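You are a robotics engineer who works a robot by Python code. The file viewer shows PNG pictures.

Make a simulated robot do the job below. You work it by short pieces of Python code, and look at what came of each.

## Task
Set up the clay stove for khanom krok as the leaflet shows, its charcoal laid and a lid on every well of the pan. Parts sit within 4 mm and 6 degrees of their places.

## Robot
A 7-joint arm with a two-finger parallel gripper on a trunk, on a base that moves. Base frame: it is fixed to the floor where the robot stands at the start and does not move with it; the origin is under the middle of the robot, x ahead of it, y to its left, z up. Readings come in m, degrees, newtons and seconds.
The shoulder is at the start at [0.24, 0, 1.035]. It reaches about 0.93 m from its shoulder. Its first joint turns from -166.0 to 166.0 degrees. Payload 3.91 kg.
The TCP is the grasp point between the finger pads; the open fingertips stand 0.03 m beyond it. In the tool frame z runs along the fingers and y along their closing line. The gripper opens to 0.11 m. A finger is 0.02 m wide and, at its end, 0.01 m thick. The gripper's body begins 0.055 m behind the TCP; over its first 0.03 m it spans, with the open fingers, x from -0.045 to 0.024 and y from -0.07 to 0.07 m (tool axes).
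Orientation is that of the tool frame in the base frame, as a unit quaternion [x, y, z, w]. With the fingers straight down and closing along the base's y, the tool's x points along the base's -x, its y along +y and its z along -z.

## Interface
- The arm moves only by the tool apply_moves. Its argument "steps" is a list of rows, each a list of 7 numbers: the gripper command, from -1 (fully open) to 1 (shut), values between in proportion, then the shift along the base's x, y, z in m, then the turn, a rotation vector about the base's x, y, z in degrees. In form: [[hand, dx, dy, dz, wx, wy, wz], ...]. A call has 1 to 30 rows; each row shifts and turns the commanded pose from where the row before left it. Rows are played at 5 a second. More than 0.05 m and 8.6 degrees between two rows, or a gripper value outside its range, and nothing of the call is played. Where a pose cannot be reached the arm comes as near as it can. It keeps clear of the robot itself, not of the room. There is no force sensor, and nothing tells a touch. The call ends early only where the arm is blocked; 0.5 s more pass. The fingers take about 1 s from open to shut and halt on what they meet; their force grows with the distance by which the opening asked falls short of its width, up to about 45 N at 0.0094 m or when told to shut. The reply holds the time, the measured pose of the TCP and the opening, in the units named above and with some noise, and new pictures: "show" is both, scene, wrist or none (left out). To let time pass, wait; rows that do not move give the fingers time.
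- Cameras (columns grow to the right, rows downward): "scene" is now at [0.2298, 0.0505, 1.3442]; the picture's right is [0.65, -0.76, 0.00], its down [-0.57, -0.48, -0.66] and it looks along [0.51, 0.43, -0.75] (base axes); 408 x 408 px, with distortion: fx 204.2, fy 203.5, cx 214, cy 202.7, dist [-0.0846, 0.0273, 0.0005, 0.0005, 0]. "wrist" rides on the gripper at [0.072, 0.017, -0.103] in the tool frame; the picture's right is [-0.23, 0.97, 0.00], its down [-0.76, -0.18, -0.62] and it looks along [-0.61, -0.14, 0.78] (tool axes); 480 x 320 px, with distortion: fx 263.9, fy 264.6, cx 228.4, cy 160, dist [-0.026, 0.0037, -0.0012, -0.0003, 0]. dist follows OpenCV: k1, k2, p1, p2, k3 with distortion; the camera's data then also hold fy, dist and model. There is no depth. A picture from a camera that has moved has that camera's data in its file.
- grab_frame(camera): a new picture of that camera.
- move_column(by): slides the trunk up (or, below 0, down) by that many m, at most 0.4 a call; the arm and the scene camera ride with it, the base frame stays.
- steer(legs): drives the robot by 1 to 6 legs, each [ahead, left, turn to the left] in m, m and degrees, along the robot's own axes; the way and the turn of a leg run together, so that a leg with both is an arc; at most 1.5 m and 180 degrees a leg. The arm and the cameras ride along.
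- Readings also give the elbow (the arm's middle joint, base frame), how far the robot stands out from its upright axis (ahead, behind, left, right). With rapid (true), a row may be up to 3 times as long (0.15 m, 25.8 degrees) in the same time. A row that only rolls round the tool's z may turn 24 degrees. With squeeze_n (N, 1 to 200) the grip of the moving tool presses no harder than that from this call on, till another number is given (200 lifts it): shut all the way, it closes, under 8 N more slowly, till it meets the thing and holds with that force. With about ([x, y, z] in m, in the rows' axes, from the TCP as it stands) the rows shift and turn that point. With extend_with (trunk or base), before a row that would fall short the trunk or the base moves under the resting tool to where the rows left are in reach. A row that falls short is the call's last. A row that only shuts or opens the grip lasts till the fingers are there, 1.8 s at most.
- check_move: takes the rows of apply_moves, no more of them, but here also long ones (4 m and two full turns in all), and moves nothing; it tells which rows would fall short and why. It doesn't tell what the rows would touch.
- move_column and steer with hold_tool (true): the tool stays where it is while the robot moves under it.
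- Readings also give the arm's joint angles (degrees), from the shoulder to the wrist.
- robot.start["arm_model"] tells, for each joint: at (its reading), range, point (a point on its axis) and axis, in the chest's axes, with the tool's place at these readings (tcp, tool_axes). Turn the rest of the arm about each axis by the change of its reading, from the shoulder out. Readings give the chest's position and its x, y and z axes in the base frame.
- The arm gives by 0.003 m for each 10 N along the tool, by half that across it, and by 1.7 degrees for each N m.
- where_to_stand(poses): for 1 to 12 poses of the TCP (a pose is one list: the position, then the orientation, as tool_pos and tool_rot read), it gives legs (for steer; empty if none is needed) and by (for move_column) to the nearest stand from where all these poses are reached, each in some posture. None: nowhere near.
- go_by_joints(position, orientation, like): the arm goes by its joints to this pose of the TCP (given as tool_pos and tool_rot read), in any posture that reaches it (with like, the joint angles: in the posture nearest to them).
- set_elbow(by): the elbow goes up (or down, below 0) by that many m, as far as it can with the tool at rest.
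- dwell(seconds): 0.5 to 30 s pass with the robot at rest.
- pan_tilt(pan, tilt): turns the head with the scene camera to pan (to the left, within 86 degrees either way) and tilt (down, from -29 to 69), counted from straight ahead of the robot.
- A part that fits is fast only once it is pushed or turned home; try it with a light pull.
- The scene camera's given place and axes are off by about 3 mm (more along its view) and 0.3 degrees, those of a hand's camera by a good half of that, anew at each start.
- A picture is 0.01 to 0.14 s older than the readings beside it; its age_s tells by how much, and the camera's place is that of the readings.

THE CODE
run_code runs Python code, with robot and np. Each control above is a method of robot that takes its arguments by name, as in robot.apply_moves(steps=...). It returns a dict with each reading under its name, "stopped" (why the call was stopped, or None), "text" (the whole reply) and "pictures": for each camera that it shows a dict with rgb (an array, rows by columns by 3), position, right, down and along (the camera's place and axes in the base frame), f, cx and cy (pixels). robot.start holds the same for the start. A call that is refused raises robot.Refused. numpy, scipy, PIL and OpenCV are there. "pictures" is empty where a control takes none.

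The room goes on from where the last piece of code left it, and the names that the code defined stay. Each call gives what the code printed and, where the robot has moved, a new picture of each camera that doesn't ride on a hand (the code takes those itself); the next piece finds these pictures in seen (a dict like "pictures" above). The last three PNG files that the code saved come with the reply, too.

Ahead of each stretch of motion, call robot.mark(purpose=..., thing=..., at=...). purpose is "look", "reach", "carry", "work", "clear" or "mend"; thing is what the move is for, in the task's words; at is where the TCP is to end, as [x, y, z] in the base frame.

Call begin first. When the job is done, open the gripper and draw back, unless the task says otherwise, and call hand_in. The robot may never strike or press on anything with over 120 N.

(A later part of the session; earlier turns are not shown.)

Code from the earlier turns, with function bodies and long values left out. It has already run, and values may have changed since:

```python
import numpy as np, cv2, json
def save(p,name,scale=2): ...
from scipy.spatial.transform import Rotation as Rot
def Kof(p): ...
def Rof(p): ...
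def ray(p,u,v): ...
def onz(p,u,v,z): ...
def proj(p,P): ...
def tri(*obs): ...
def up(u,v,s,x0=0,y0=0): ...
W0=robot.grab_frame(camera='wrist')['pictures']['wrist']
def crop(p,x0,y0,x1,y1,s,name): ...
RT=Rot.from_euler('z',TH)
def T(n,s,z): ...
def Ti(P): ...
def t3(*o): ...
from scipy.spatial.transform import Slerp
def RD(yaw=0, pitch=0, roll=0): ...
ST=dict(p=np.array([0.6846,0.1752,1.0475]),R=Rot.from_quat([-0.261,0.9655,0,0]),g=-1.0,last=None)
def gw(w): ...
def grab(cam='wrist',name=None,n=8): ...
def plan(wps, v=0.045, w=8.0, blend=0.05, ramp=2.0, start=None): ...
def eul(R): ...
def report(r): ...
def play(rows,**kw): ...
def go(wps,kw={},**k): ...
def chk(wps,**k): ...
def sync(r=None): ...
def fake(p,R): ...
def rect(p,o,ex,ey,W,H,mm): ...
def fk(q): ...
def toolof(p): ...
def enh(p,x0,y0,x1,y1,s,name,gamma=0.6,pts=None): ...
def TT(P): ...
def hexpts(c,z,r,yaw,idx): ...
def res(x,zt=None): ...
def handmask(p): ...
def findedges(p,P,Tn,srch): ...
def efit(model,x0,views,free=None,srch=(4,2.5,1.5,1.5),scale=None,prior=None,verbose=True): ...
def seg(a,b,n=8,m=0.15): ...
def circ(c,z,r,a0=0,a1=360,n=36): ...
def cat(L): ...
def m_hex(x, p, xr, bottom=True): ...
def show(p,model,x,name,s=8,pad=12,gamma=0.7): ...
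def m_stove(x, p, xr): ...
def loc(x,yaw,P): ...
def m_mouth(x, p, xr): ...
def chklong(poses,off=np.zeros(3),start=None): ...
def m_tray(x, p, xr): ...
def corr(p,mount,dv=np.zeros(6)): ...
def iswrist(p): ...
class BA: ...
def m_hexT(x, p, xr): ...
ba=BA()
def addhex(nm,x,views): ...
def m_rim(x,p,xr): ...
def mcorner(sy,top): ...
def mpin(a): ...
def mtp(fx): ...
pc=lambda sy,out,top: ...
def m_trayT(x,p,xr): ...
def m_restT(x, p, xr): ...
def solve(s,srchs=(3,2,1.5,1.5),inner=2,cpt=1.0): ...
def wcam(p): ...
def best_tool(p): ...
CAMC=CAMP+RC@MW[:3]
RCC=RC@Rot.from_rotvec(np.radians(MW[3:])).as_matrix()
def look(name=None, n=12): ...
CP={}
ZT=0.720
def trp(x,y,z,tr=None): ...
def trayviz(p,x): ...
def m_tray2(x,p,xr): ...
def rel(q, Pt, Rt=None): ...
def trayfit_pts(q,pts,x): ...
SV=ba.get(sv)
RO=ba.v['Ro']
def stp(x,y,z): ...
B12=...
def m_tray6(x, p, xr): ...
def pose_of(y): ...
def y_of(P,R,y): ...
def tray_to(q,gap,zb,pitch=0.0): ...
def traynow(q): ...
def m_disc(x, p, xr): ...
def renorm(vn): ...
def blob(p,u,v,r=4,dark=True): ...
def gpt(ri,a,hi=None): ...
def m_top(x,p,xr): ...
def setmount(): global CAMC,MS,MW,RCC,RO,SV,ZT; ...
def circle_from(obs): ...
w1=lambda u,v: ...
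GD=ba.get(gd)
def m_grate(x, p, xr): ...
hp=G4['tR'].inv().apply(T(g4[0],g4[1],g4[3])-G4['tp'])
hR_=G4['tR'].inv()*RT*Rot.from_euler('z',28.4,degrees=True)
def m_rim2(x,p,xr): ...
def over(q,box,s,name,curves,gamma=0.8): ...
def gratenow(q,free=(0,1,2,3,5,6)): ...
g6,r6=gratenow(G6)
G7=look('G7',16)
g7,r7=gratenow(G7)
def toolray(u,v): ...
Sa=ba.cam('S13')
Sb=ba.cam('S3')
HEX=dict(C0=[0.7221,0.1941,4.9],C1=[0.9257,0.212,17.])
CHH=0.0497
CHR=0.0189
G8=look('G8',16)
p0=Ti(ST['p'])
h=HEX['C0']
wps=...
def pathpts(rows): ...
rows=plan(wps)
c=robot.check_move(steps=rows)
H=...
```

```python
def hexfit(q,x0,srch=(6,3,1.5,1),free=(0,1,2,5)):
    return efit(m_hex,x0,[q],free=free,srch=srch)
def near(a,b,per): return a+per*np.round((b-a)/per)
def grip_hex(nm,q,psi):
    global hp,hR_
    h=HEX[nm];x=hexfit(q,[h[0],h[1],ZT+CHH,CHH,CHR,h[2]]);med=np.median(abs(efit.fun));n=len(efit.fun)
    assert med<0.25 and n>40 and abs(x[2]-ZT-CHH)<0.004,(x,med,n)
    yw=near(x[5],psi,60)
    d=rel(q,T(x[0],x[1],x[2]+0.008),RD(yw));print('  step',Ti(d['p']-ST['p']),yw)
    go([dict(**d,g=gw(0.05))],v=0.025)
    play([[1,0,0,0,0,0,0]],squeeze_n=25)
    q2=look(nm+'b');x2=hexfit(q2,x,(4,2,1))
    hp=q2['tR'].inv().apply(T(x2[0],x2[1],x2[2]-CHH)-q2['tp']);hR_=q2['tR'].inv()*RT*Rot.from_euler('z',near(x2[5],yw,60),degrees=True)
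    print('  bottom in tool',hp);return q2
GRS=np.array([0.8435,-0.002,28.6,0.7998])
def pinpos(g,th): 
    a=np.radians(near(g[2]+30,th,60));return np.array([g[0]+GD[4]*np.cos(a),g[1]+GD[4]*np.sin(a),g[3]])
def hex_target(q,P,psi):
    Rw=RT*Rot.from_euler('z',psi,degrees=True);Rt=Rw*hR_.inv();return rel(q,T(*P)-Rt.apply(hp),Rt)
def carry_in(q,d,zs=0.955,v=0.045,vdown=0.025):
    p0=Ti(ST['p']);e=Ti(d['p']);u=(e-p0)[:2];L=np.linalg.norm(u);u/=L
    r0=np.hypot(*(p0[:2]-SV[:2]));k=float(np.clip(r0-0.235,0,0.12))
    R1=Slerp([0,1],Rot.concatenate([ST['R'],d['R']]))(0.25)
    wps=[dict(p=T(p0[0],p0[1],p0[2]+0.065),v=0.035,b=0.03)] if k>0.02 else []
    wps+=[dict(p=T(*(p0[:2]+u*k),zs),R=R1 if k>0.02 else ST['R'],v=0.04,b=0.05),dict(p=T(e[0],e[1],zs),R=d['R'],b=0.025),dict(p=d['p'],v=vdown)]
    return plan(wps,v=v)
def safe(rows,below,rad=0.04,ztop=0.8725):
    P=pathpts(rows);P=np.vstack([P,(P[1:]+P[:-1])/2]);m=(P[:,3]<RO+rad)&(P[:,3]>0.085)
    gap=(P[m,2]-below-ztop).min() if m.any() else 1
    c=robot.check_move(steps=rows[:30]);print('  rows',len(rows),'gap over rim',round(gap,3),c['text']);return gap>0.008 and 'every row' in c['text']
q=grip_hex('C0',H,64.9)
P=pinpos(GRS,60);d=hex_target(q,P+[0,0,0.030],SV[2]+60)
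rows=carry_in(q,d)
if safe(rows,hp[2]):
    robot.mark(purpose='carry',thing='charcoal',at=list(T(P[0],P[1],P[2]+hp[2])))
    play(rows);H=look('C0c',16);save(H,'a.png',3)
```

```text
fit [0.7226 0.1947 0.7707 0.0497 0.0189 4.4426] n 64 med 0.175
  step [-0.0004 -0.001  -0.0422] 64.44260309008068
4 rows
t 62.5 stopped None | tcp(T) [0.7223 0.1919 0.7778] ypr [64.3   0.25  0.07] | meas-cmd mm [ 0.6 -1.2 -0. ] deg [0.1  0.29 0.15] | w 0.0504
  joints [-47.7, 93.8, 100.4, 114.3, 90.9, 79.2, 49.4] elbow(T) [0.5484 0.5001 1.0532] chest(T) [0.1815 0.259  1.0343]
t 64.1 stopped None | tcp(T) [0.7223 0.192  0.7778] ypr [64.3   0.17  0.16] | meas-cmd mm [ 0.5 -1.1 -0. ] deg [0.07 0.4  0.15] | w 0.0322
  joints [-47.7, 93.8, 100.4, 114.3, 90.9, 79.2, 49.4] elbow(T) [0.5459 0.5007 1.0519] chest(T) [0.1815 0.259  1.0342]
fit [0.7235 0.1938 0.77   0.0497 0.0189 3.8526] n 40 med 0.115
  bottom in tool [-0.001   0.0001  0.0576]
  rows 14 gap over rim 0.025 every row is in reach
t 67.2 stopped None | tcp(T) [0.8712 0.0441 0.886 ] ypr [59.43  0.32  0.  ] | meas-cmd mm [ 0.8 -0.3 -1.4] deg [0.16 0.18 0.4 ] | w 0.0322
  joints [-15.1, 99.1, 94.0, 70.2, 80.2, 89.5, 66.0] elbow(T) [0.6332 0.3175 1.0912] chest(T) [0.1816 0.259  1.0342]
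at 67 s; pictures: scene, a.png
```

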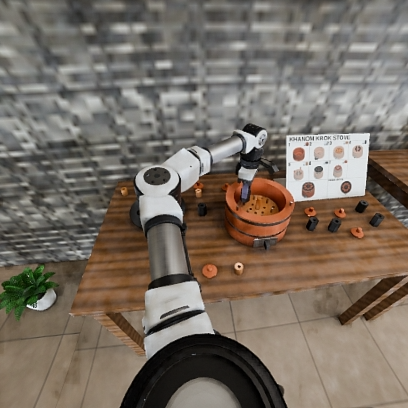

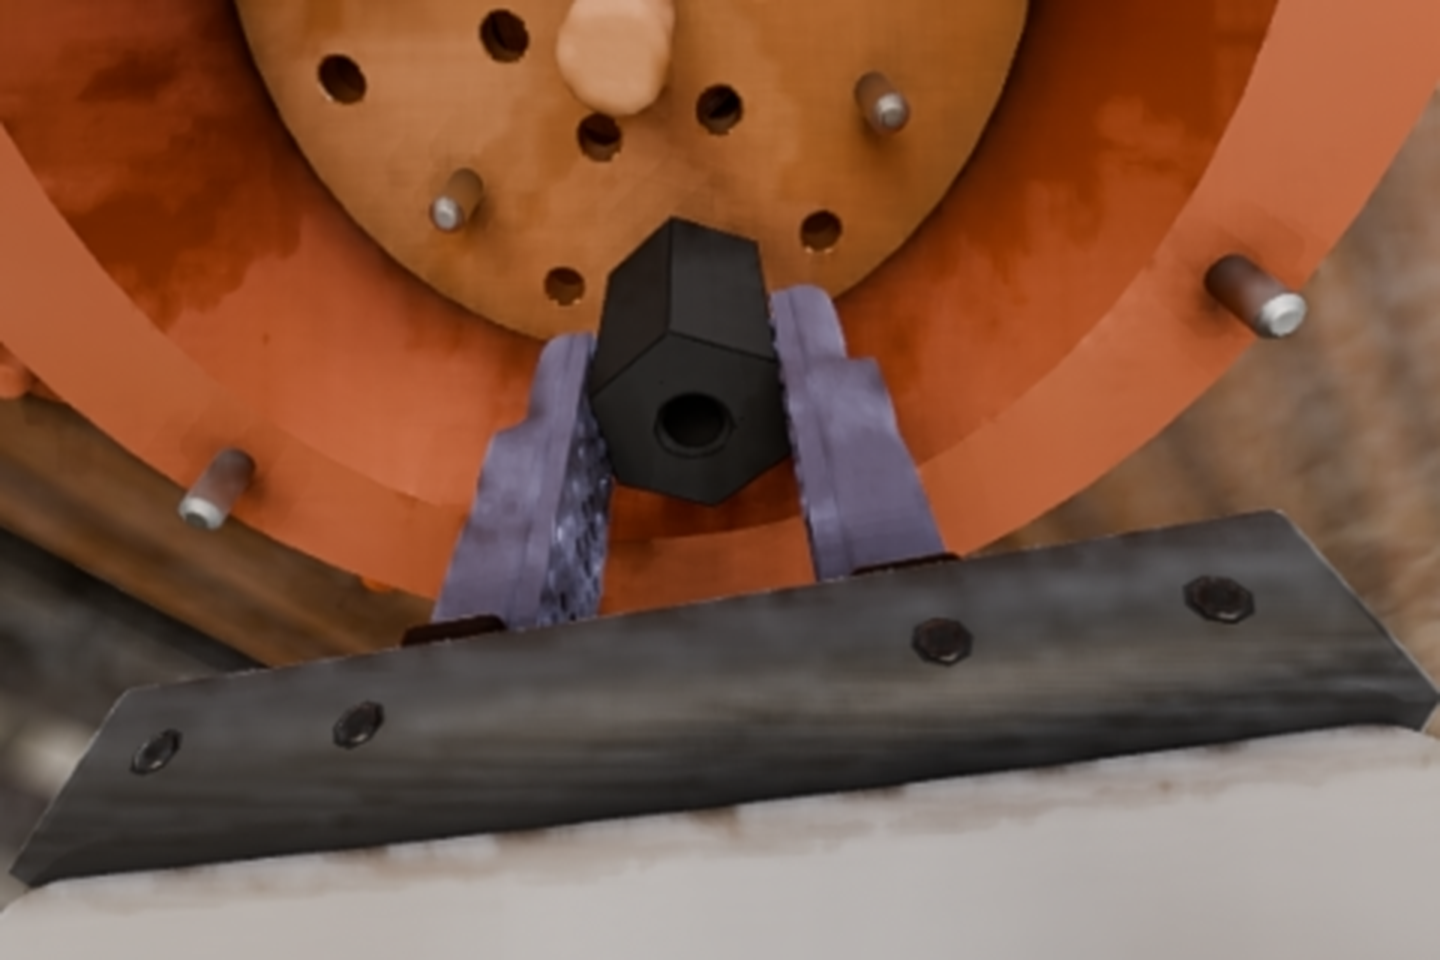

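```python
def maskcyl(q,c,z0,z1,r):
    m=handmask(q).astype(np.uint8)
    P=np.vstack([TT(circ(c,z,r,n=24)[0]) for z in (z0,z1)])
    if ((P-q['position'])@q['along']).min()<0.02: return
    uv=proj(q,P)
    if np.abs(uv).max()>2000: return
    cv2.fillConvexPoly(m,cv2.convexHull(uv.round().astype(np.int32)),1);q['mask']=m>0
PLACED=[]
def gratefit(q,held=True,name='b.png'):
    global hp
    if held:
        b=Ti(q['tp']+q['tR'].apply(hp));yw=(RT.inv()*q['tR']*hR_).as_euler('ZYX',degrees=True)[0]
        x=efit(m_hex,[b[0],b[1],b[2]+CHH,CHH,CHR,yw],[q],free=[0,1,2,5],srch=(2,1,1),verbose=False);print('  held: rigid',b,'fit',x[[0,1]],(x[2]-CHH).round(4),x[5].round(1),np.median(abs(efit.fun)).round(2),len(efit.fun))
        maskcyl(q,b,b[2]-.001,b[2]+CHH+.001,CHR+.0015)
    maskcyl(q,GRS,GRS[3],GRS[3]+0.054,0.0105)
    for th in PLACED: maskcyl(q,pinpos(GRS,th),GRS[3],GRS[3]+CHH+.001,CHR+.002)
    g=efit(m_grate,[*GRS,GD[1],0,0],[q],free=[0,1,2,3],srch=(4,2,1.2,1),prior=lambda z:[(z[3]-GRS[3])*300,(z[2]-GRS[2])*3])
    ok=efit.obs[0][2]
    pts=np.r_[proj(q,m_grate(g,q,g)[0])[ok],proj(q,[T(*(pinpos(g,60*k)+[0,0,GD[5]])) for k in range(6)])]
    enh(q,60,0,420,200,4,name,0.8,pts);return g
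g=gratefit(H);b=Ti(H['tp']+H['tR'].apply(hp));print(pinpos(g,60),b)
```

```text
held: rigid [0.8707 0.0449 0.8288] fit [0.871  0.0454] 0.8281 59.5 0.08 45
fit [ 0.8436 -0.0015 28.6894  0.8005  0.083   0.      0.    ] n 57 med 0.224
[0.8723 0.0456 0.8005] [0.8707 0.0449 0.8288]
at 67 s; pictures: b.png
```

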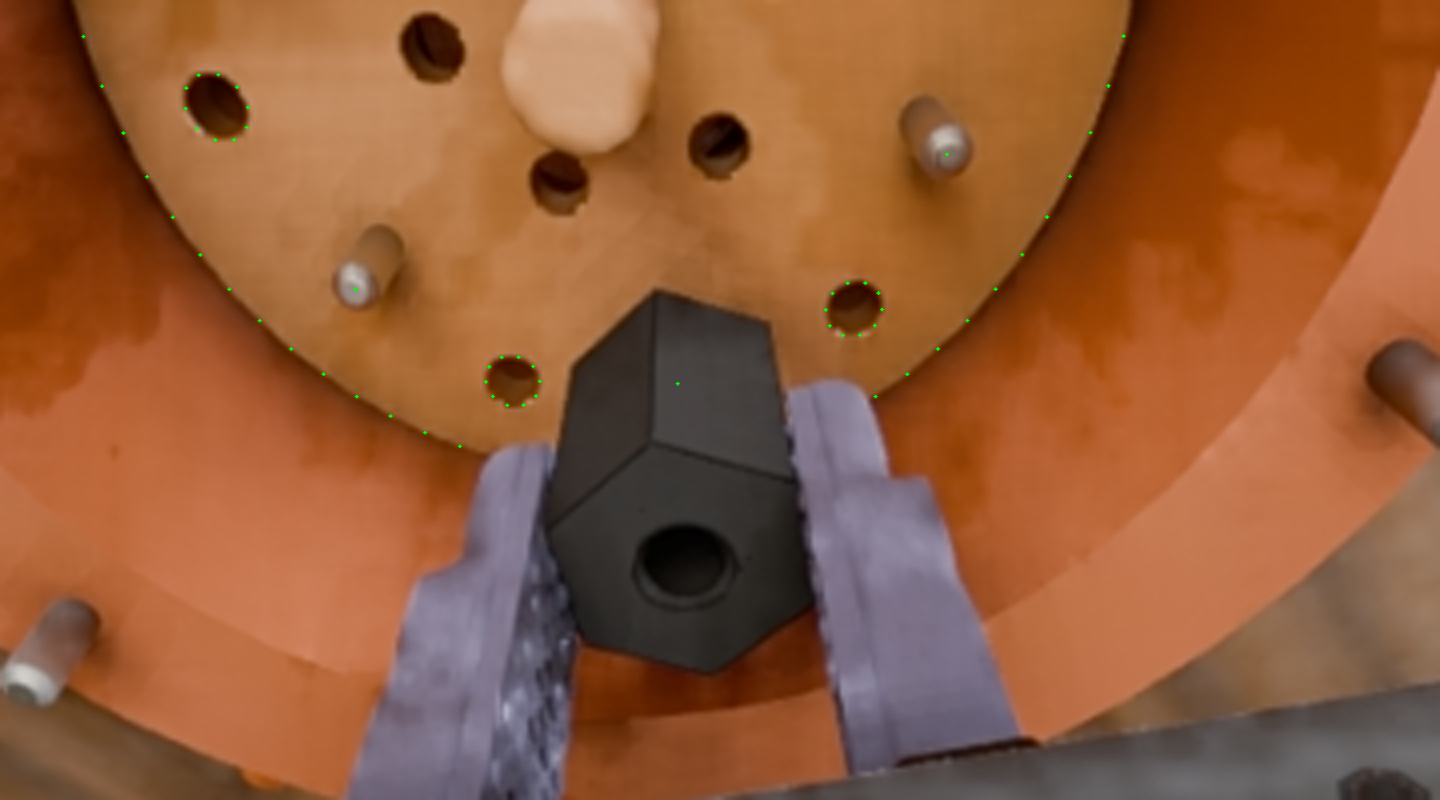

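```python
def seat(q,P,press=0.0025,v=0.009,lead=0.004):
    b=Ti(q['tp']+q['tR'].apply(hp));dd=P-b;print('  offset',dd)
    assert np.hypot(*dd[:2])<0.006 and -0.04<dd[2]<-0.005
    return go([dict(p=ST['p']+T(dd[0],dd[1],-lead),v=0.005,b=0.002),dict(p=ST['p']+T(dd[0],dd[1],dd[2]-press),v=v)],ramp=1.5)
seat(H,pinpos(g,60))
H2=look('C0d',16);g=gratefit(H2);b=Ti(H2['tp']+H2['tR'].apply(hp));print(b-pinpos(g,60))
```

```text
offset [ 0.0016  0.0006 -0.0283]
6 rows
t 68.7 stopped None | tcp(T) [0.8722 0.0445 0.8594] ypr [59.43  0.4   0.08] | meas-cmd mm [ 0.2 -0.5  2.8] deg [0.27 0.21 0.4 ] | w 0.0322
  joints [-15.0, 97.1, 95.5, 70.0, 81.7, 87.5, 66.1] elbow(T) [0.6388 0.3141 1.0787] chest(T) [0.1811 0.2591 1.0344]
  held: rigid [0.8737 0.0461 0.8019] fit [0.8745 0.0468] 0.7999 58.6 0.11 47
fit [ 0.8446 -0.001  28.5496  0.8002  0.083   0.      0.    ] n 55 med 0.163
[0.0003 0.0001 0.0017]
at 69 s; pictures: scene, b.png
```

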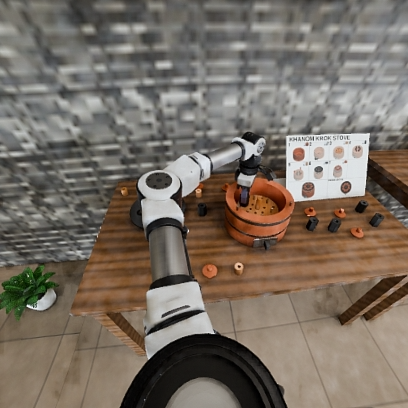

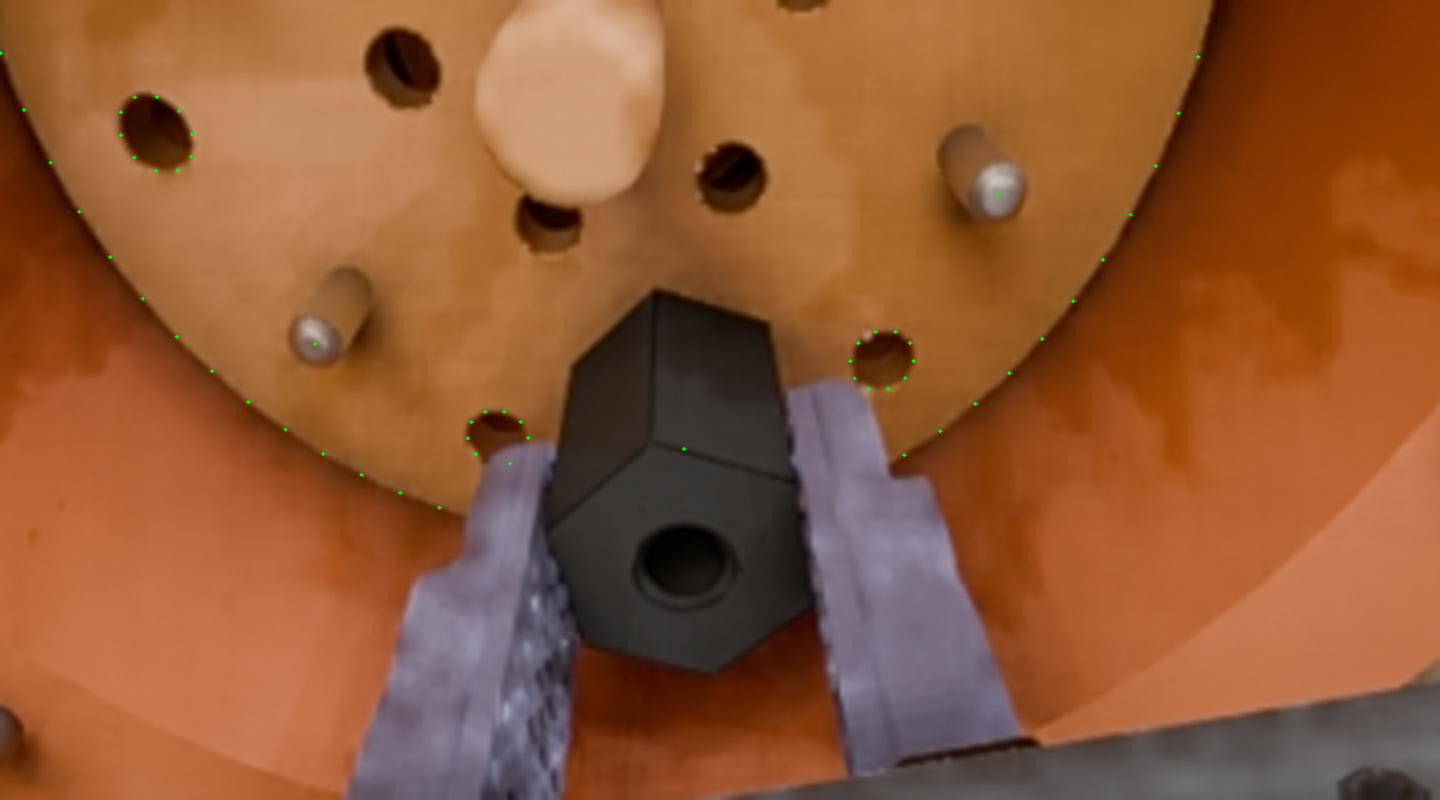

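```python
def release(w=0.043,lift=0.002):
    play([[1,0,0,lift,0,0,0],[gw(w),0,0,0,0,0,0]])
def out_to(P,R,w,zs=0.935,z1=None,wlift=None):
    p0=Ti(ST['p']);u=(np.array(P)-p0)[:2];L=np.linalg.norm(u);u/=L
    r1=np.hypot(*(np.array(P[:2])-SV[:2]));k=float(np.clip(r1-0.215,0.01,0.15))
    R1=Slerp([0,1],Rot.concatenate([ST['R'],R]))(0.92)
    return plan([dict(p=T(p0[0],p0[1],zs),v=0.035,b=0.035),dict(p=T(*(np.array(P[:2])-u*k),zs),R=R1,g=gw(w),b=0.06),dict(p=T(*P),R=R,v=0.035 if k<0.05 else 0.045)])
robot.mark(purpose='clear',thing='charcoal',at=list(ST['p']+[0,0,0.07]))
release();PLACED.append(60)
H3=look('C0e');enh(H3,120,20,340,200,5,'b.png',0.7)
h=HEX['C1'];rows=out_to([h[0],h[1],0.82],RD(17),0.06)
if safe(rows,0.03):
    robot.mark(purpose='reach',thing='charcoal',at=list(T(h[0],h[1],0.778)))
    play(rows);H=look('C1a');save(H,'a.png',3)
```

```text
t 69.6 stopped None | tcp(T) [0.8723 0.0446 0.8593] ypr [59.43  0.4   0.08] | meas-cmd mm [ 0.3 -0.4  0.7] deg [0.27 0.21 0.4 ] | w 0.0431
  joints [-15.0, 97.1, 95.5, 70.1, 81.6, 87.5, 66.0] elbow(T) [0.6336 0.3168 1.0759] chest(T) [0.1815 0.259  1.0342]
  rows 12 gap over rim 0.031 every row is in reach
t 72.5 stopped None | tcp(T) [0.9251 0.2103 0.8189] ypr [17.29 -0.37  0.29] | meas-cmd mm [-0.6 -1.7 -1.1] deg [0.17 0.44 0.29] | w 0.0598
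  joints [-27.3, 92.1, 95.2, 63.5, 85.7, 86.7, 126.7] elbow(T) [0.6173 0.3893 1.0461] chest(T) [0.1815 0.259  1.0342]
at 72 s; pictures: scene, b.png, a.png
```

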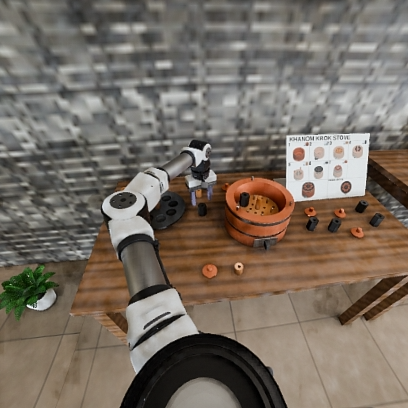

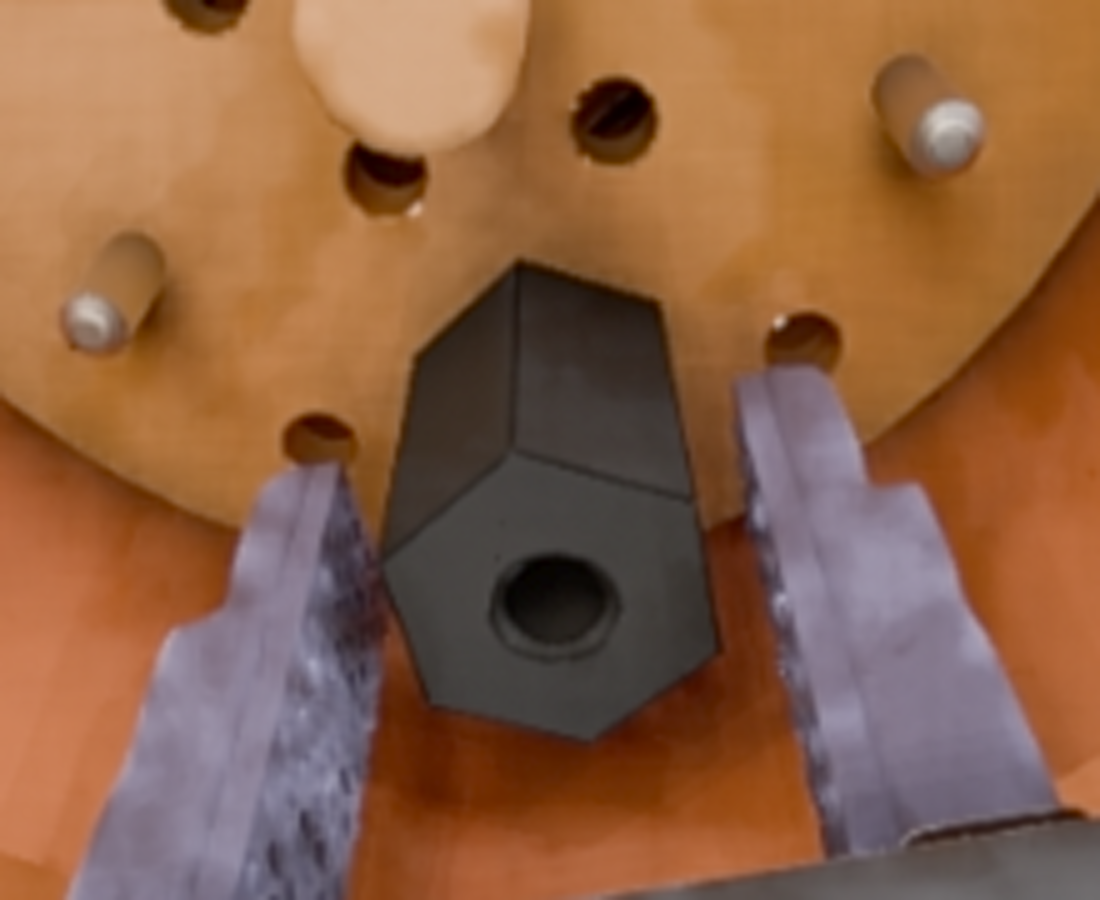

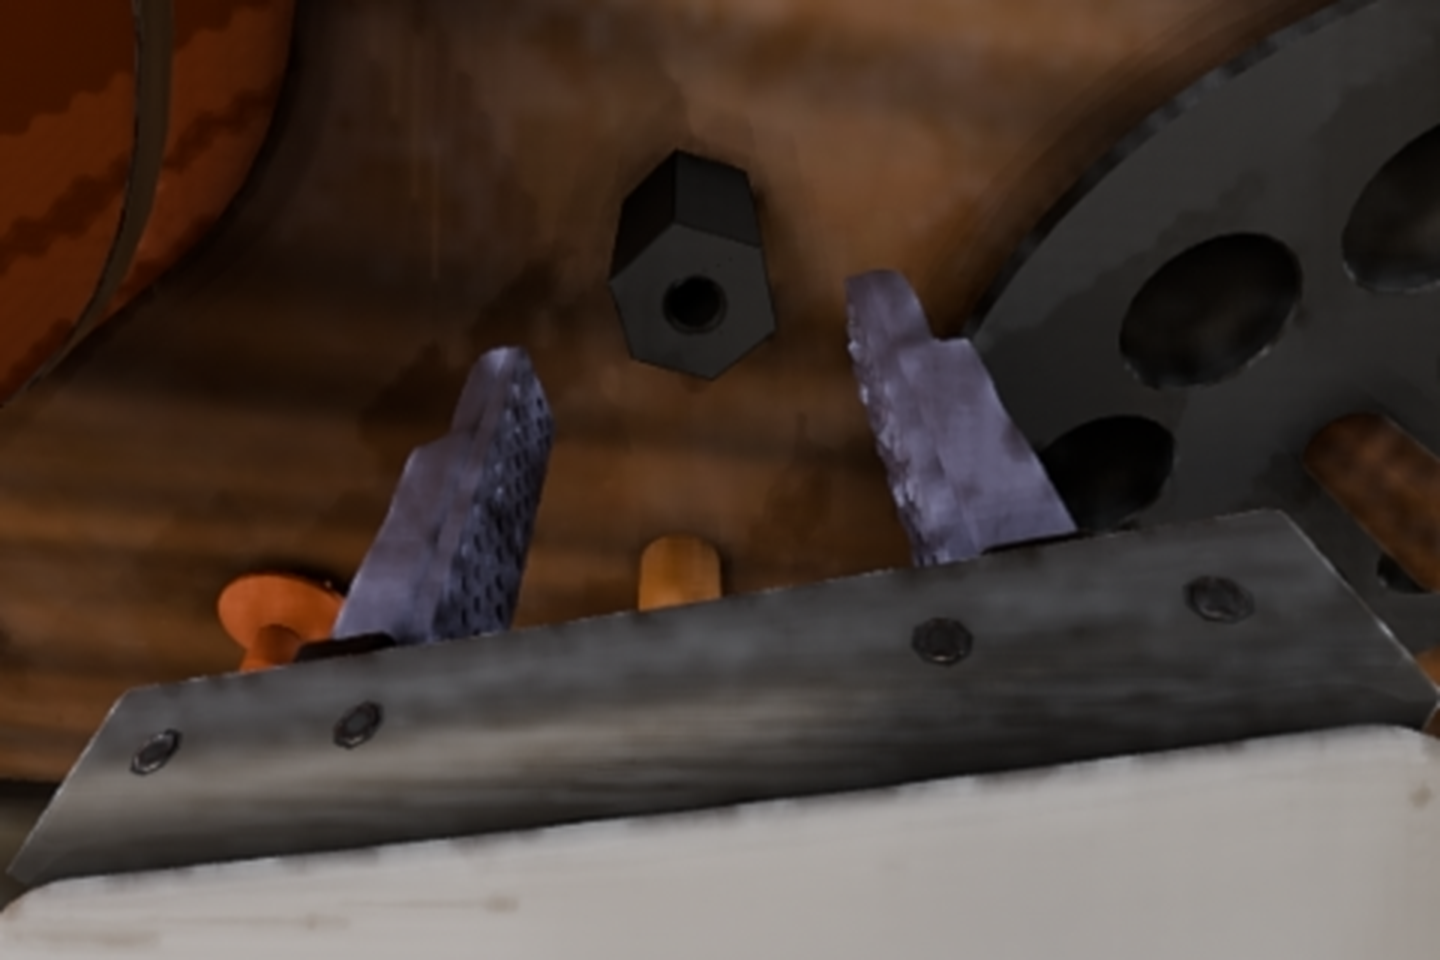

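```python
GRS=np.array([0.8440,-0.0015,28.6,0.8002])
q=grip_hex('C1',H,17)
def to_pin(q,th,psi,nm):
    global H,g
    P=pinpos(GRS,th);d=hex_target(q,P+[0,0,0.031],psi)
    rows=carry_in(q,d)
    if safe(rows,hp[2]):
        robot.mark(purpose='carry',thing='charcoal',at=list(T(P[0],P[1],P[2]+hp[2])))
        play(rows);H=look(nm+'c',16);g=gratefit(H);print('  pin-bottom',pinpos(g,th)-Ti(H['tp']+H['tR'].apply(hp)));return True
to_pin(q,0,SV[2],'C1')
```

```text
fit [ 0.9267  0.2113  0.7662  0.0497  0.0189 16.49  ] n 64 med 0.278
Traceback (most recent call last):
  File "code58", line 3, in <module>
    q=grip_hex('C1',H,17)
  File "code54", line 8, in grip_hex
    assert med<0.25 and n>40 and abs(x[2]-ZT-CHH)<0.004,(x,med,n)
           ^^^^^^^^^^^^^^^^^^^^^^^^^^^^^^^^^^^^^^^^^^^^
AssertionError: (array([ 0.9267,  0.2113,  0.7662,  0.0497,  0.0189, 16.49  ]), np.float64(0.27820351075293387), 64)
at 72 s; pictures: none, as the robot has not moved
```

```python
def m_hex2(x,p,xr):
    P,Tn=m_hex(x,p,xr)
    a=np.radians(x[5]+60*np.arange(7));t=np.c_[x[0]+x[4]*np.cos(a),x[1]+x[4]*np.sin(a),np.full(7,x[2])]
    cam=Ti(p['position']);ar=np.radians(xr[5]+30+60*np.arange(6))
    L=[seg(t[i],t[i+1]) for i in range(6) if (cam[0]-xr[0])*np.cos(ar[i])+(cam[1]-xr[1])*np.sin(ar[i])>xr[4]*0.866]
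    P2,T2=cat(L);return np.r_[P,P2],np.r_[Tn,T2]
h=HEX['C1']
x=efit(m_hex,[h[0],h[1],ZT+CHH,CHH,CHR,h[2]],[H],free=[0,1,2,5],srch=(3,1.5,1,1));show(H,m_hex,x,'a.png',12,gamma=0.5)
x=efit(m_hex2,[h[0],h[1],ZT+CHH,CHH,CHR,h[2]],[H],free=[0,1,2,5],srch=(3,1.5,1,1));show(H,m_hex2,x,'b.png',12,gamma=0.5);
```

```text
fit [ 0.9268  0.2112  0.7663  0.0497  0.0189 16.5917] n 63 med 0.267
fit [ 0.9268  0.2112  0.7673  0.0497  0.0189 17.1146] n 77 med 0.167
at 72 s; pictures: a.png, b.png
```

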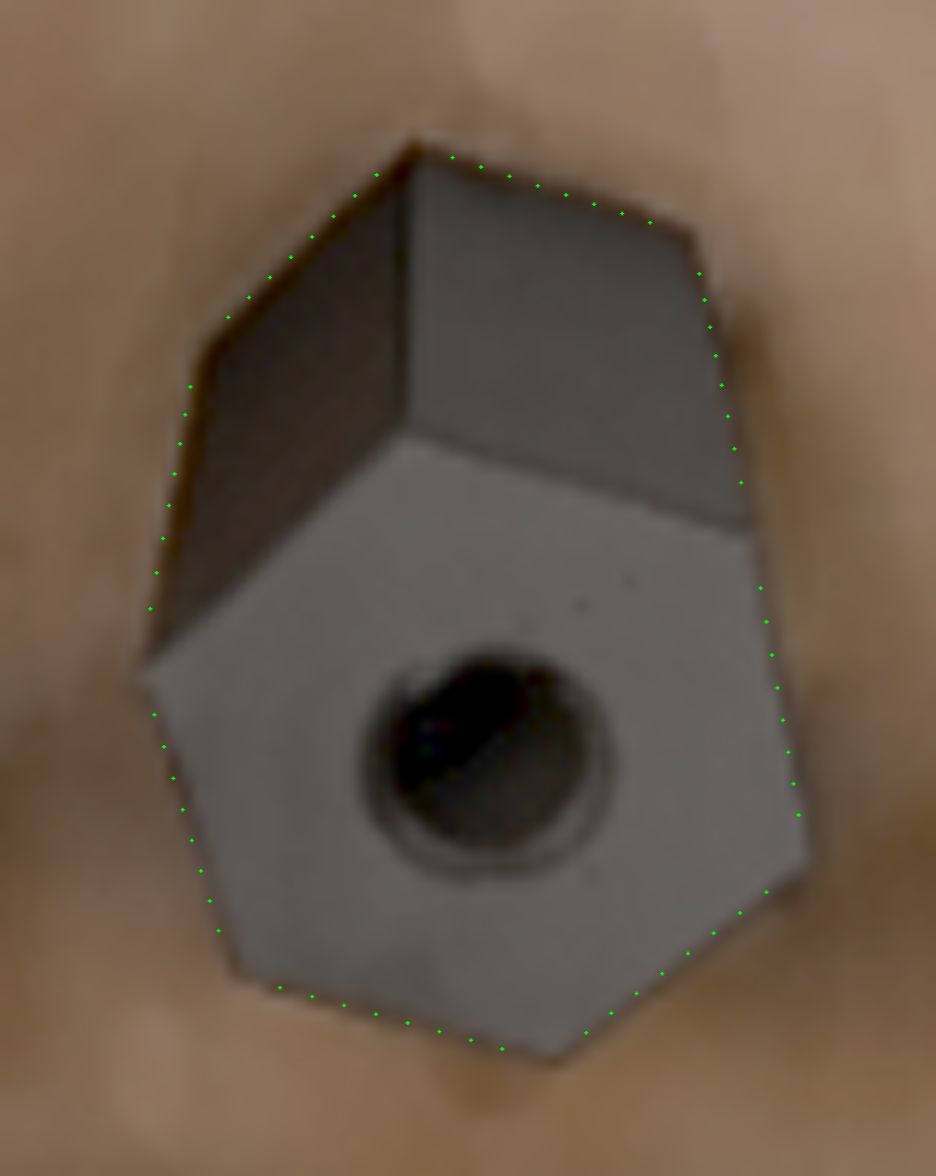

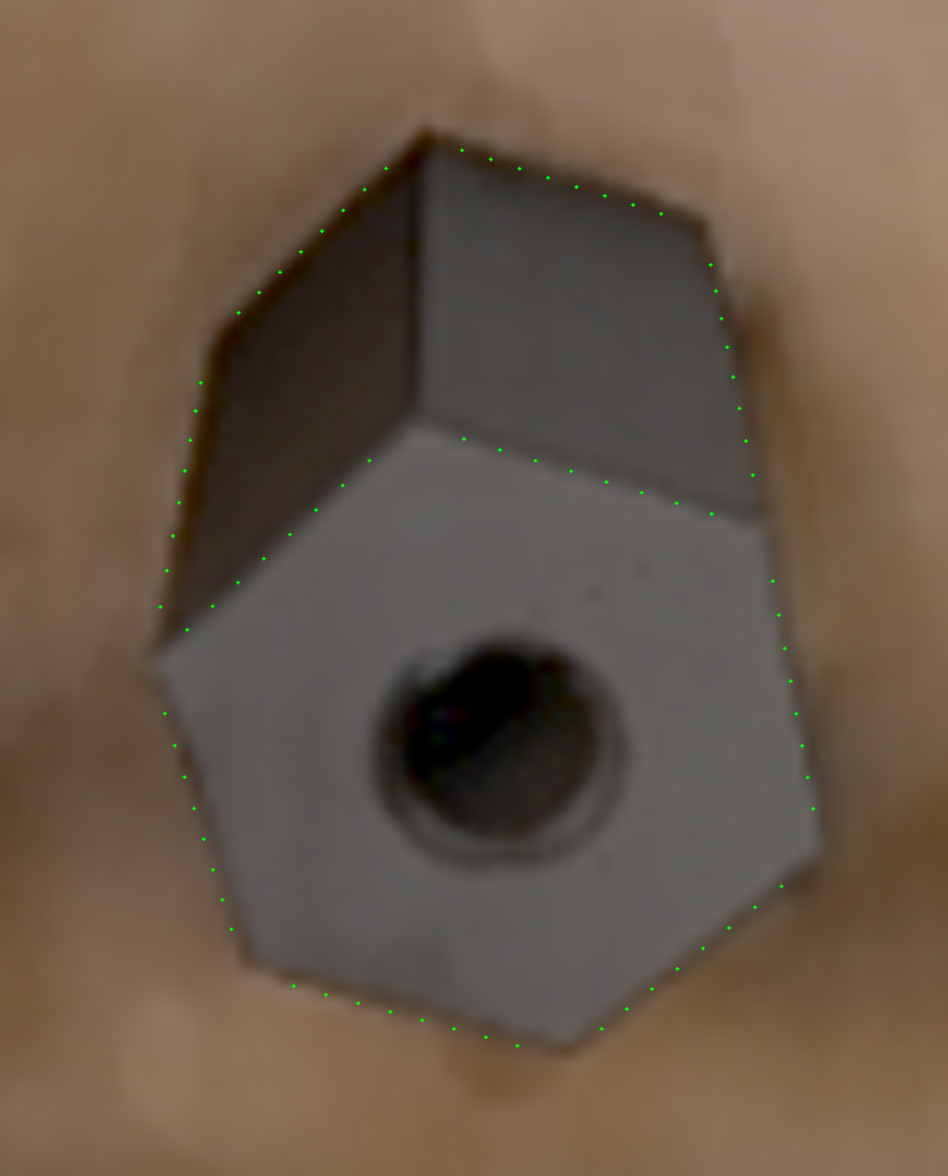

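```python
def hexfit(q,x0,srch=(6,3,1.5,1),free=(0,1,2,4,5)):
    return efit(m_hex2,x0,[q],free=free,srch=srch,prior=lambda z:[(z[2]-ZT-CHH)*1000,(z[4]-CHR)*1000])
q=grip_hex('C1',H,17)
to_pin(q,0,SV[2],'C1')
```

```text
fit [ 0.9256  0.2111  0.7696  0.0497  0.0186 17.1769] n 82 med 0.16
  step [-0.0008  0.0007 -0.0416] 17.17685901386442
4 rows
t 73.7 stopped None | tcp(T) [0.9267 0.2137 0.7771] ypr [16.92 -0.    0.  ] | meas-cmd mm [ 1.8  1.  -1.3] deg [0.19 0.38 0.03] | w 0.0498
  joints [-27.8, 89.0, 97.2, 63.7, 87.9, 83.1, 127.2] elbow(T) [0.6138 0.3918 1.0264] chest(T) [0.1816 0.259  1.0342]
t 75.0 stopped None | tcp(T) [0.9267 0.2138 0.777 ] ypr [16.92 -0.    0.  ] | meas-cmd mm [ 1.9  1.1 -1.4] deg [0.19 0.38 0.03] | w 0.032
  joints [-27.8, 89.0, 97.2, 63.7, 87.9, 83.0, 127.2] elbow(T) [0.6138 0.3918 1.0264] chest(T) [0.1815 0.259  1.0342]
fit [ 0.9235  0.2139  0.7739  0.0497  0.0177 16.6349] n 78 med 0.155
  bottom in tool [0.0036 0.0006 0.0526]
Traceback (most recent call last):
  File "code60", line 5, in <module>
    to_pin(q,0,SV[2],'C1')
    ^^^^^^
NameError: name 'to_pin' is not defined
at 75 s; pictures: scene
```

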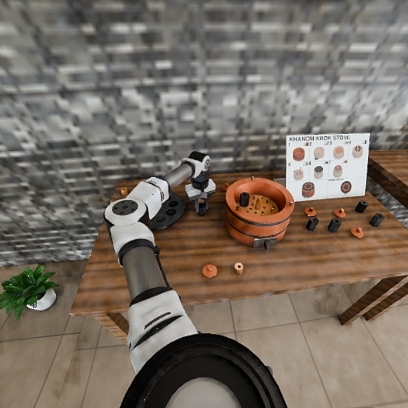

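```python
def hexfit(q,x0,srch=(6,3,1.5,1),free=(0,1,4,5)):
    x0=np.array(x0,float);x0[2]=ZT+CHH;x0[4]=CHR
    x=efit(m_hex2,x0,[q],free=[0,1,5],srch=srch,verbose=False)
    return efit(m_hex2,x,[q],free=free,srch=(1,1))
x2=hexfit(q,[0.9256,0.2111,0,CHH,CHR,17.1],(4,2,1));show(q,m_hex2,x2,'a.png',8,gamma=0.5)
hp=q['tR'].inv().apply(T(x2[0],x2[1],x2[2]-CHH)-q['tp']);hR_=q['tR'].inv()*RT*Rot.from_euler('z',x2[5],degrees=True);print(hp)
def to_pin(q,th,psi,nm):
    global H,g
    P=pinpos(GRS,th);d=hex_target(q,P+[0,0,0.031],psi)
    rows=carry_in(q,d)
    if safe(rows,hp[2]):
        robot.mark(purpose='carry',thing='charcoal',at=list(T(P[0],P[1],P[2]+hp[2])))
        play(rows);H=look(nm+'c',16);g=gratefit(H);print('  pin-bottom',pinpos(g,th)-Ti(H['tp']+H['tR'].apply(hp)));return True
if abs(hp[1])<0.001 and abs(hp[0])<0.003: to_pin(q,0,SV[2],'C1')
```

```text
fit [ 0.9261  0.2139  0.7695  0.0497  0.0189 17.4386] n 73 med 0.249
[ 0.0011 -0.0001  0.057 ]
  rows 14 gap over rim 0.025 every row is in reach
t 78.2 stopped None | tcp(T) [ 0.8978 -0.0053  0.8901] ypr [-1.76  0.25 -0.42] | meas-cmd mm [-0.1 -1.   0.3] deg [-0.12  0.06  0.04] | w 0.0319
  joints [-4.2, 97.0, 92.4, 54.4, 82.9, 91.7, 131.5] elbow(T) [0.6392 0.2458 1.0738] chest(T) [0.1816 0.259  1.0342]
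  held: rigid [ 0.8972 -0.0059  0.8328] fit [ 0.8976 -0.0058] 0.8292 -1.5 0.11 47
fit [ 0.8441 -0.0017 28.6031  0.8005  0.083   0.      0.    ] n 42 med 0.192
  pin-bottom [ 0.002   0.0028 -0.0323]
at 78 s; pictures: scene, a.png, b.png
```

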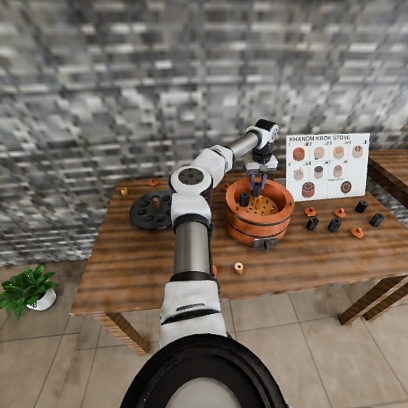

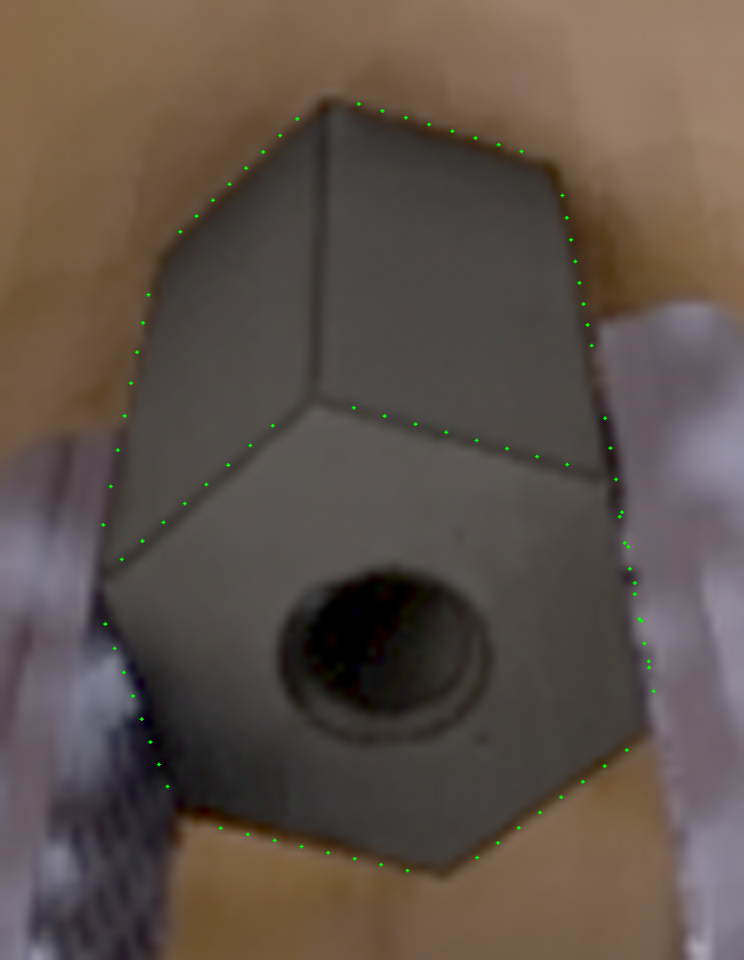

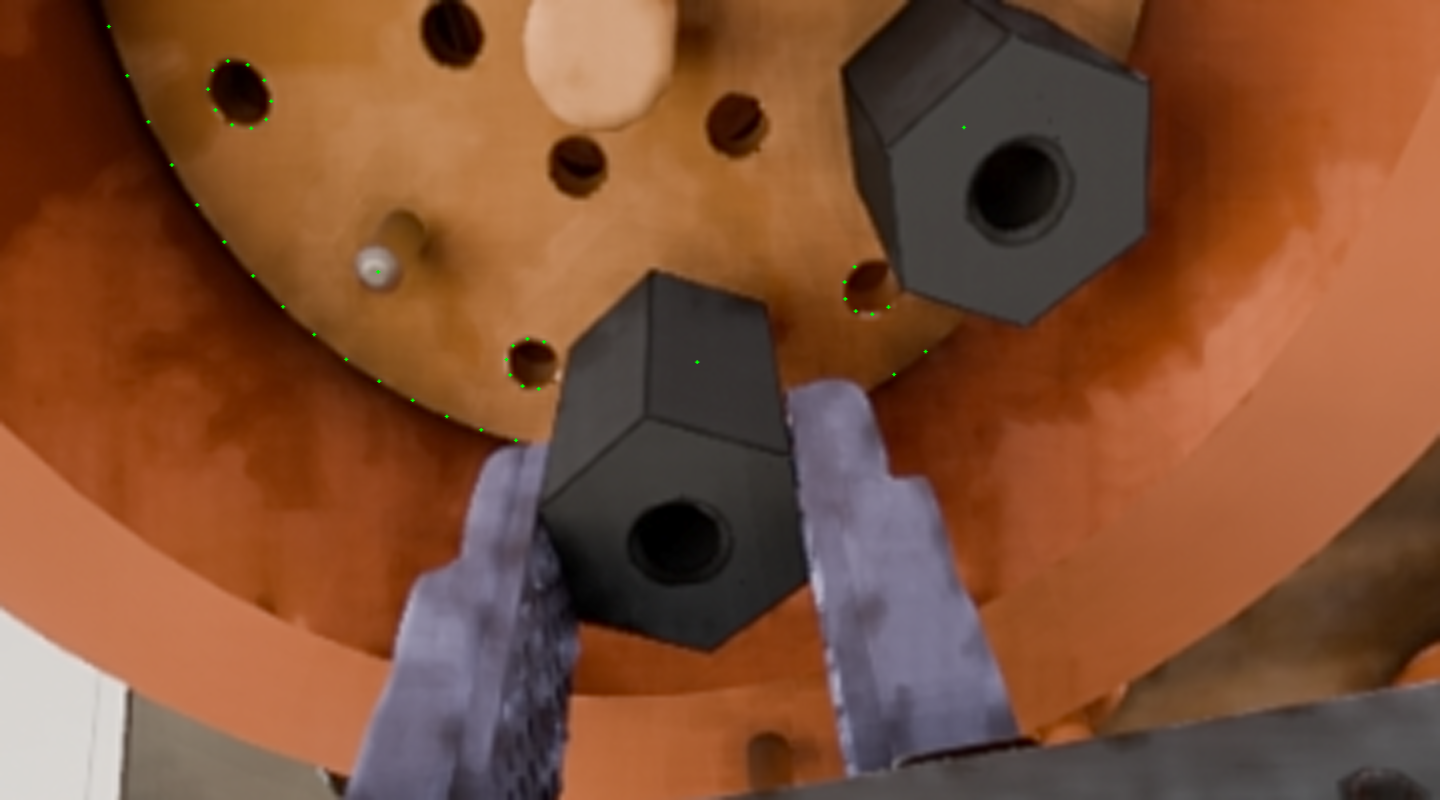

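```python
for nm in ('C1a','C1b','C0a','C0b'):
    qq=CP[nm];h=HEX[nm[:2]];x=efit(m_hex2,[h[0],h[1]+(0.0025 if nm=='C1b' else 0),ZT+CHH,CHH,CHR,h[2]],[qq],free=[0,1,5],srch=(3,2),verbose=False);efit(m_hex2,x,[qq],free=[0,1,2,3,5],srch=(1.5,1,1))
def finish_pin(nm,th,press=0.0025):
    global g
    seat(H,pinpos(g,th),press=press)
    H2=look(nm+'d',16);g=gratefit(H2);b=Ti(H2['tp']+H2['tR'].apply(hp));e=b-pinpos(g,th);print('  seated error',e);return e
finish_pin('C1',0,0.0015)
```

```text
fit [ 0.9269  0.2113  0.767   0.0522  0.0189 17.3636] n 79 med 0.166
fit [ 0.9284  0.2142  0.7667  0.0531  0.0189 16.6354] n 77 med 0.146
fit [0.7239 0.1962 0.7677 0.0538 0.0189 4.2424] n 80 med 0.201
fit [0.7235 0.1937 0.7701 0.0496 0.0189 3.8648] n 55 med 0.083
  offset [ 0.002   0.0028 -0.0323]
6 rows
t 79.6 stopped None | tcp(T) [ 0.8996 -0.001   0.8625] ypr [-1.76  0.36 -0.45] | meas-cmd mm [-0.3  0.5  6.4] deg [-0.15 -0.05  0.04] | w 0.0319
  joints [-5.0, 94.8, 93.4, 55.4, 84.1, 89.3, 131.5] elbow(T) [0.6415 0.2537 1.065 ] chest(T) [0.1809 0.2591 1.0346]
  held: rigid [ 0.8986 -0.0016  0.8048] fit [ 0.8991 -0.0015] 0.801 -1.9 0.09 31
fit [ 0.8443 -0.0015 28.6447  0.8005  0.083   0.      0.    ] n 39 med 0.183
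  seated error [-0.0009  0.0012  0.0043]
at 80 s; pictures: scene, b.png
```

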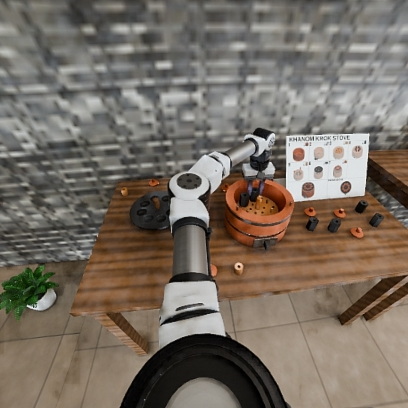

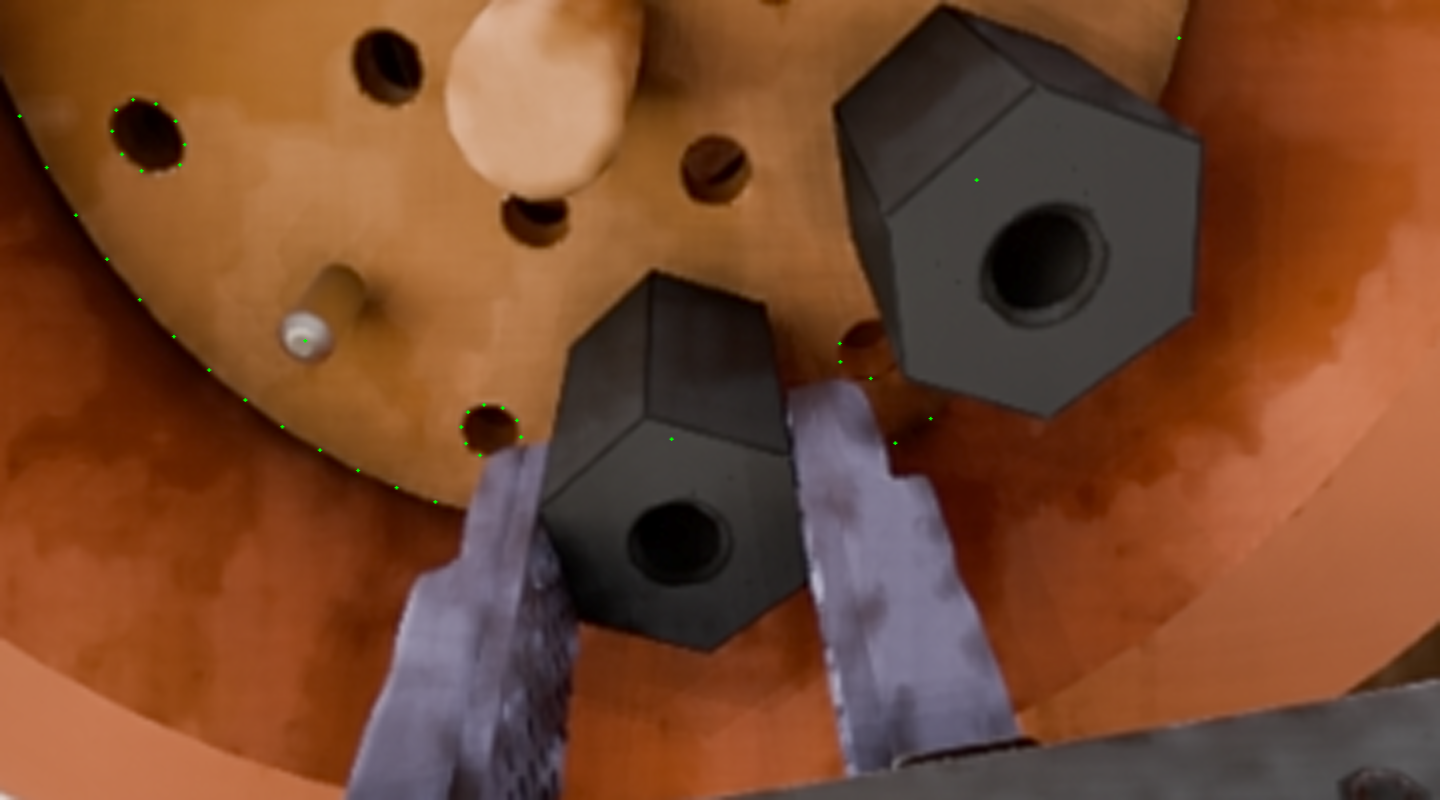

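```python
def release(w=0.043,off=0.0005):
    dz=float(np.clip(ST['last']['tool_pos'][2]-ST['p'][2]-off-0.0005,0,0.008))
    play([[1,0,0,dz,0,0,0],[gw(w),0,0,0,0,0,0]])
for nm,(u,v) in dict(legL=(300,475),legR=(1320,265)).items(): print(nm,Ti(onz(B12,*up(u,v,3),0)))
def steer_T(dn,ds,heading=30.0,hold=False):
    l=ST['last'];hd=l['robot x, y, heading'][2];D=T(dn,ds,0);turn=heading-hd
    a=Rot.from_euler('z',-(hd+turn/2),degrees=True).apply(D)
    off=ST['p']-np.array(l['tool_pos']);dR=ST['R']*Rot.from_quat(l['tool_rot']).inv()
    r=robot.steer(legs=[[float(a[0]),float(a[1]),float(turn)]],**({'hold_tool':True} if hold else {}))
    if not hold: ST['p']=np.array(r['tool_pos'])+off;ST['R']=dR*Rot.from_quat(r['tool_rot'])
    report(r);print('  base(T)',Ti([*r['robot x, y, heading'][:2],0]),r['robot x, y, heading'][2]);return r
robot.mark(purpose='clear',thing='charcoal',at=list(ST['p']+[0,0,0.07]))
release();PLACED.append(0)
H3=look('C1e');enh(H3,120,0,380,200,4,'b.png',0.7)
h=HEX['C3'];p0=Ti(ST['p'])
rows=plan([dict(p=T(p0[0],p0[1],0.935),v=0.035,b=0.035),dict(p=T(h[0]-0.07,h[1]+0.33,0.93),R=RD(31.8),g=gw(0.06))])
if safe(rows,0.03):
    robot.mark(purpose='reach',thing='charcoal',at=list(T(h[0],h[1],0.778)))
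    play(rows)
    Hs=look('top1',16);save(Hs,'a.png',3)
    steer_T(0.07,-0.33)
    H=look('C3pre');save(H,'c.png',3)
```

```text
legL [0.6075 0.588  0.    ]
legR [ 0.5888 -0.5838  0.    ]
t 80.6 stopped None | tcp(T) [0.9003 0.     0.8618] ypr [-1.76  0.36 -0.45] | meas-cmd mm [0.5 1.6 0.3] deg [-0.15 -0.05  0.04] | w 0.0428
  joints [-5.1, 94.9, 93.5, 55.4, 84.1, 89.4, 131.6] elbow(T) [0.6415 0.2537 1.065 ] chest(T) [0.1815 0.259  1.0342]
  rows 9 gap over rim 0.027 every row is in reach
t 82.9 stopped None | tcp(T) [0.6845 0.0172 0.9322] ypr [32.01  0.06  0.1 ] | meas-cmd mm [-1.8 -0.6  2.2] deg [0.11 0.   0.21] | w 0.0592
  joints [-24.5, 105.3, 85.9, 107.6, 74.2, 89.3, 64.5] elbow(T) [0.6094 0.3718 1.1314] chest(T) [0.1815 0.259  1.0342]
t 86.1 stopped None | tcp(T) [ 0.7531 -0.3214  0.9313] ypr [31.59  0.02  0.26] | meas-cmd mm [-1.8 -0.6  2.2] deg [0.11 0.   0.21] | w 0.0592
  joints [-24.5, 105.2, 86.0, 107.5, 74.2, 89.3, 64.6] elbow(T) [0.6821 0.0332 1.1318] chest(T) [ 0.2492 -0.0775  1.0349]
  base(T) [ 0.1056 -0.0768  0.    ] 29.8
at 86 s; pictures: scene, b.png, a.png, c.png
```

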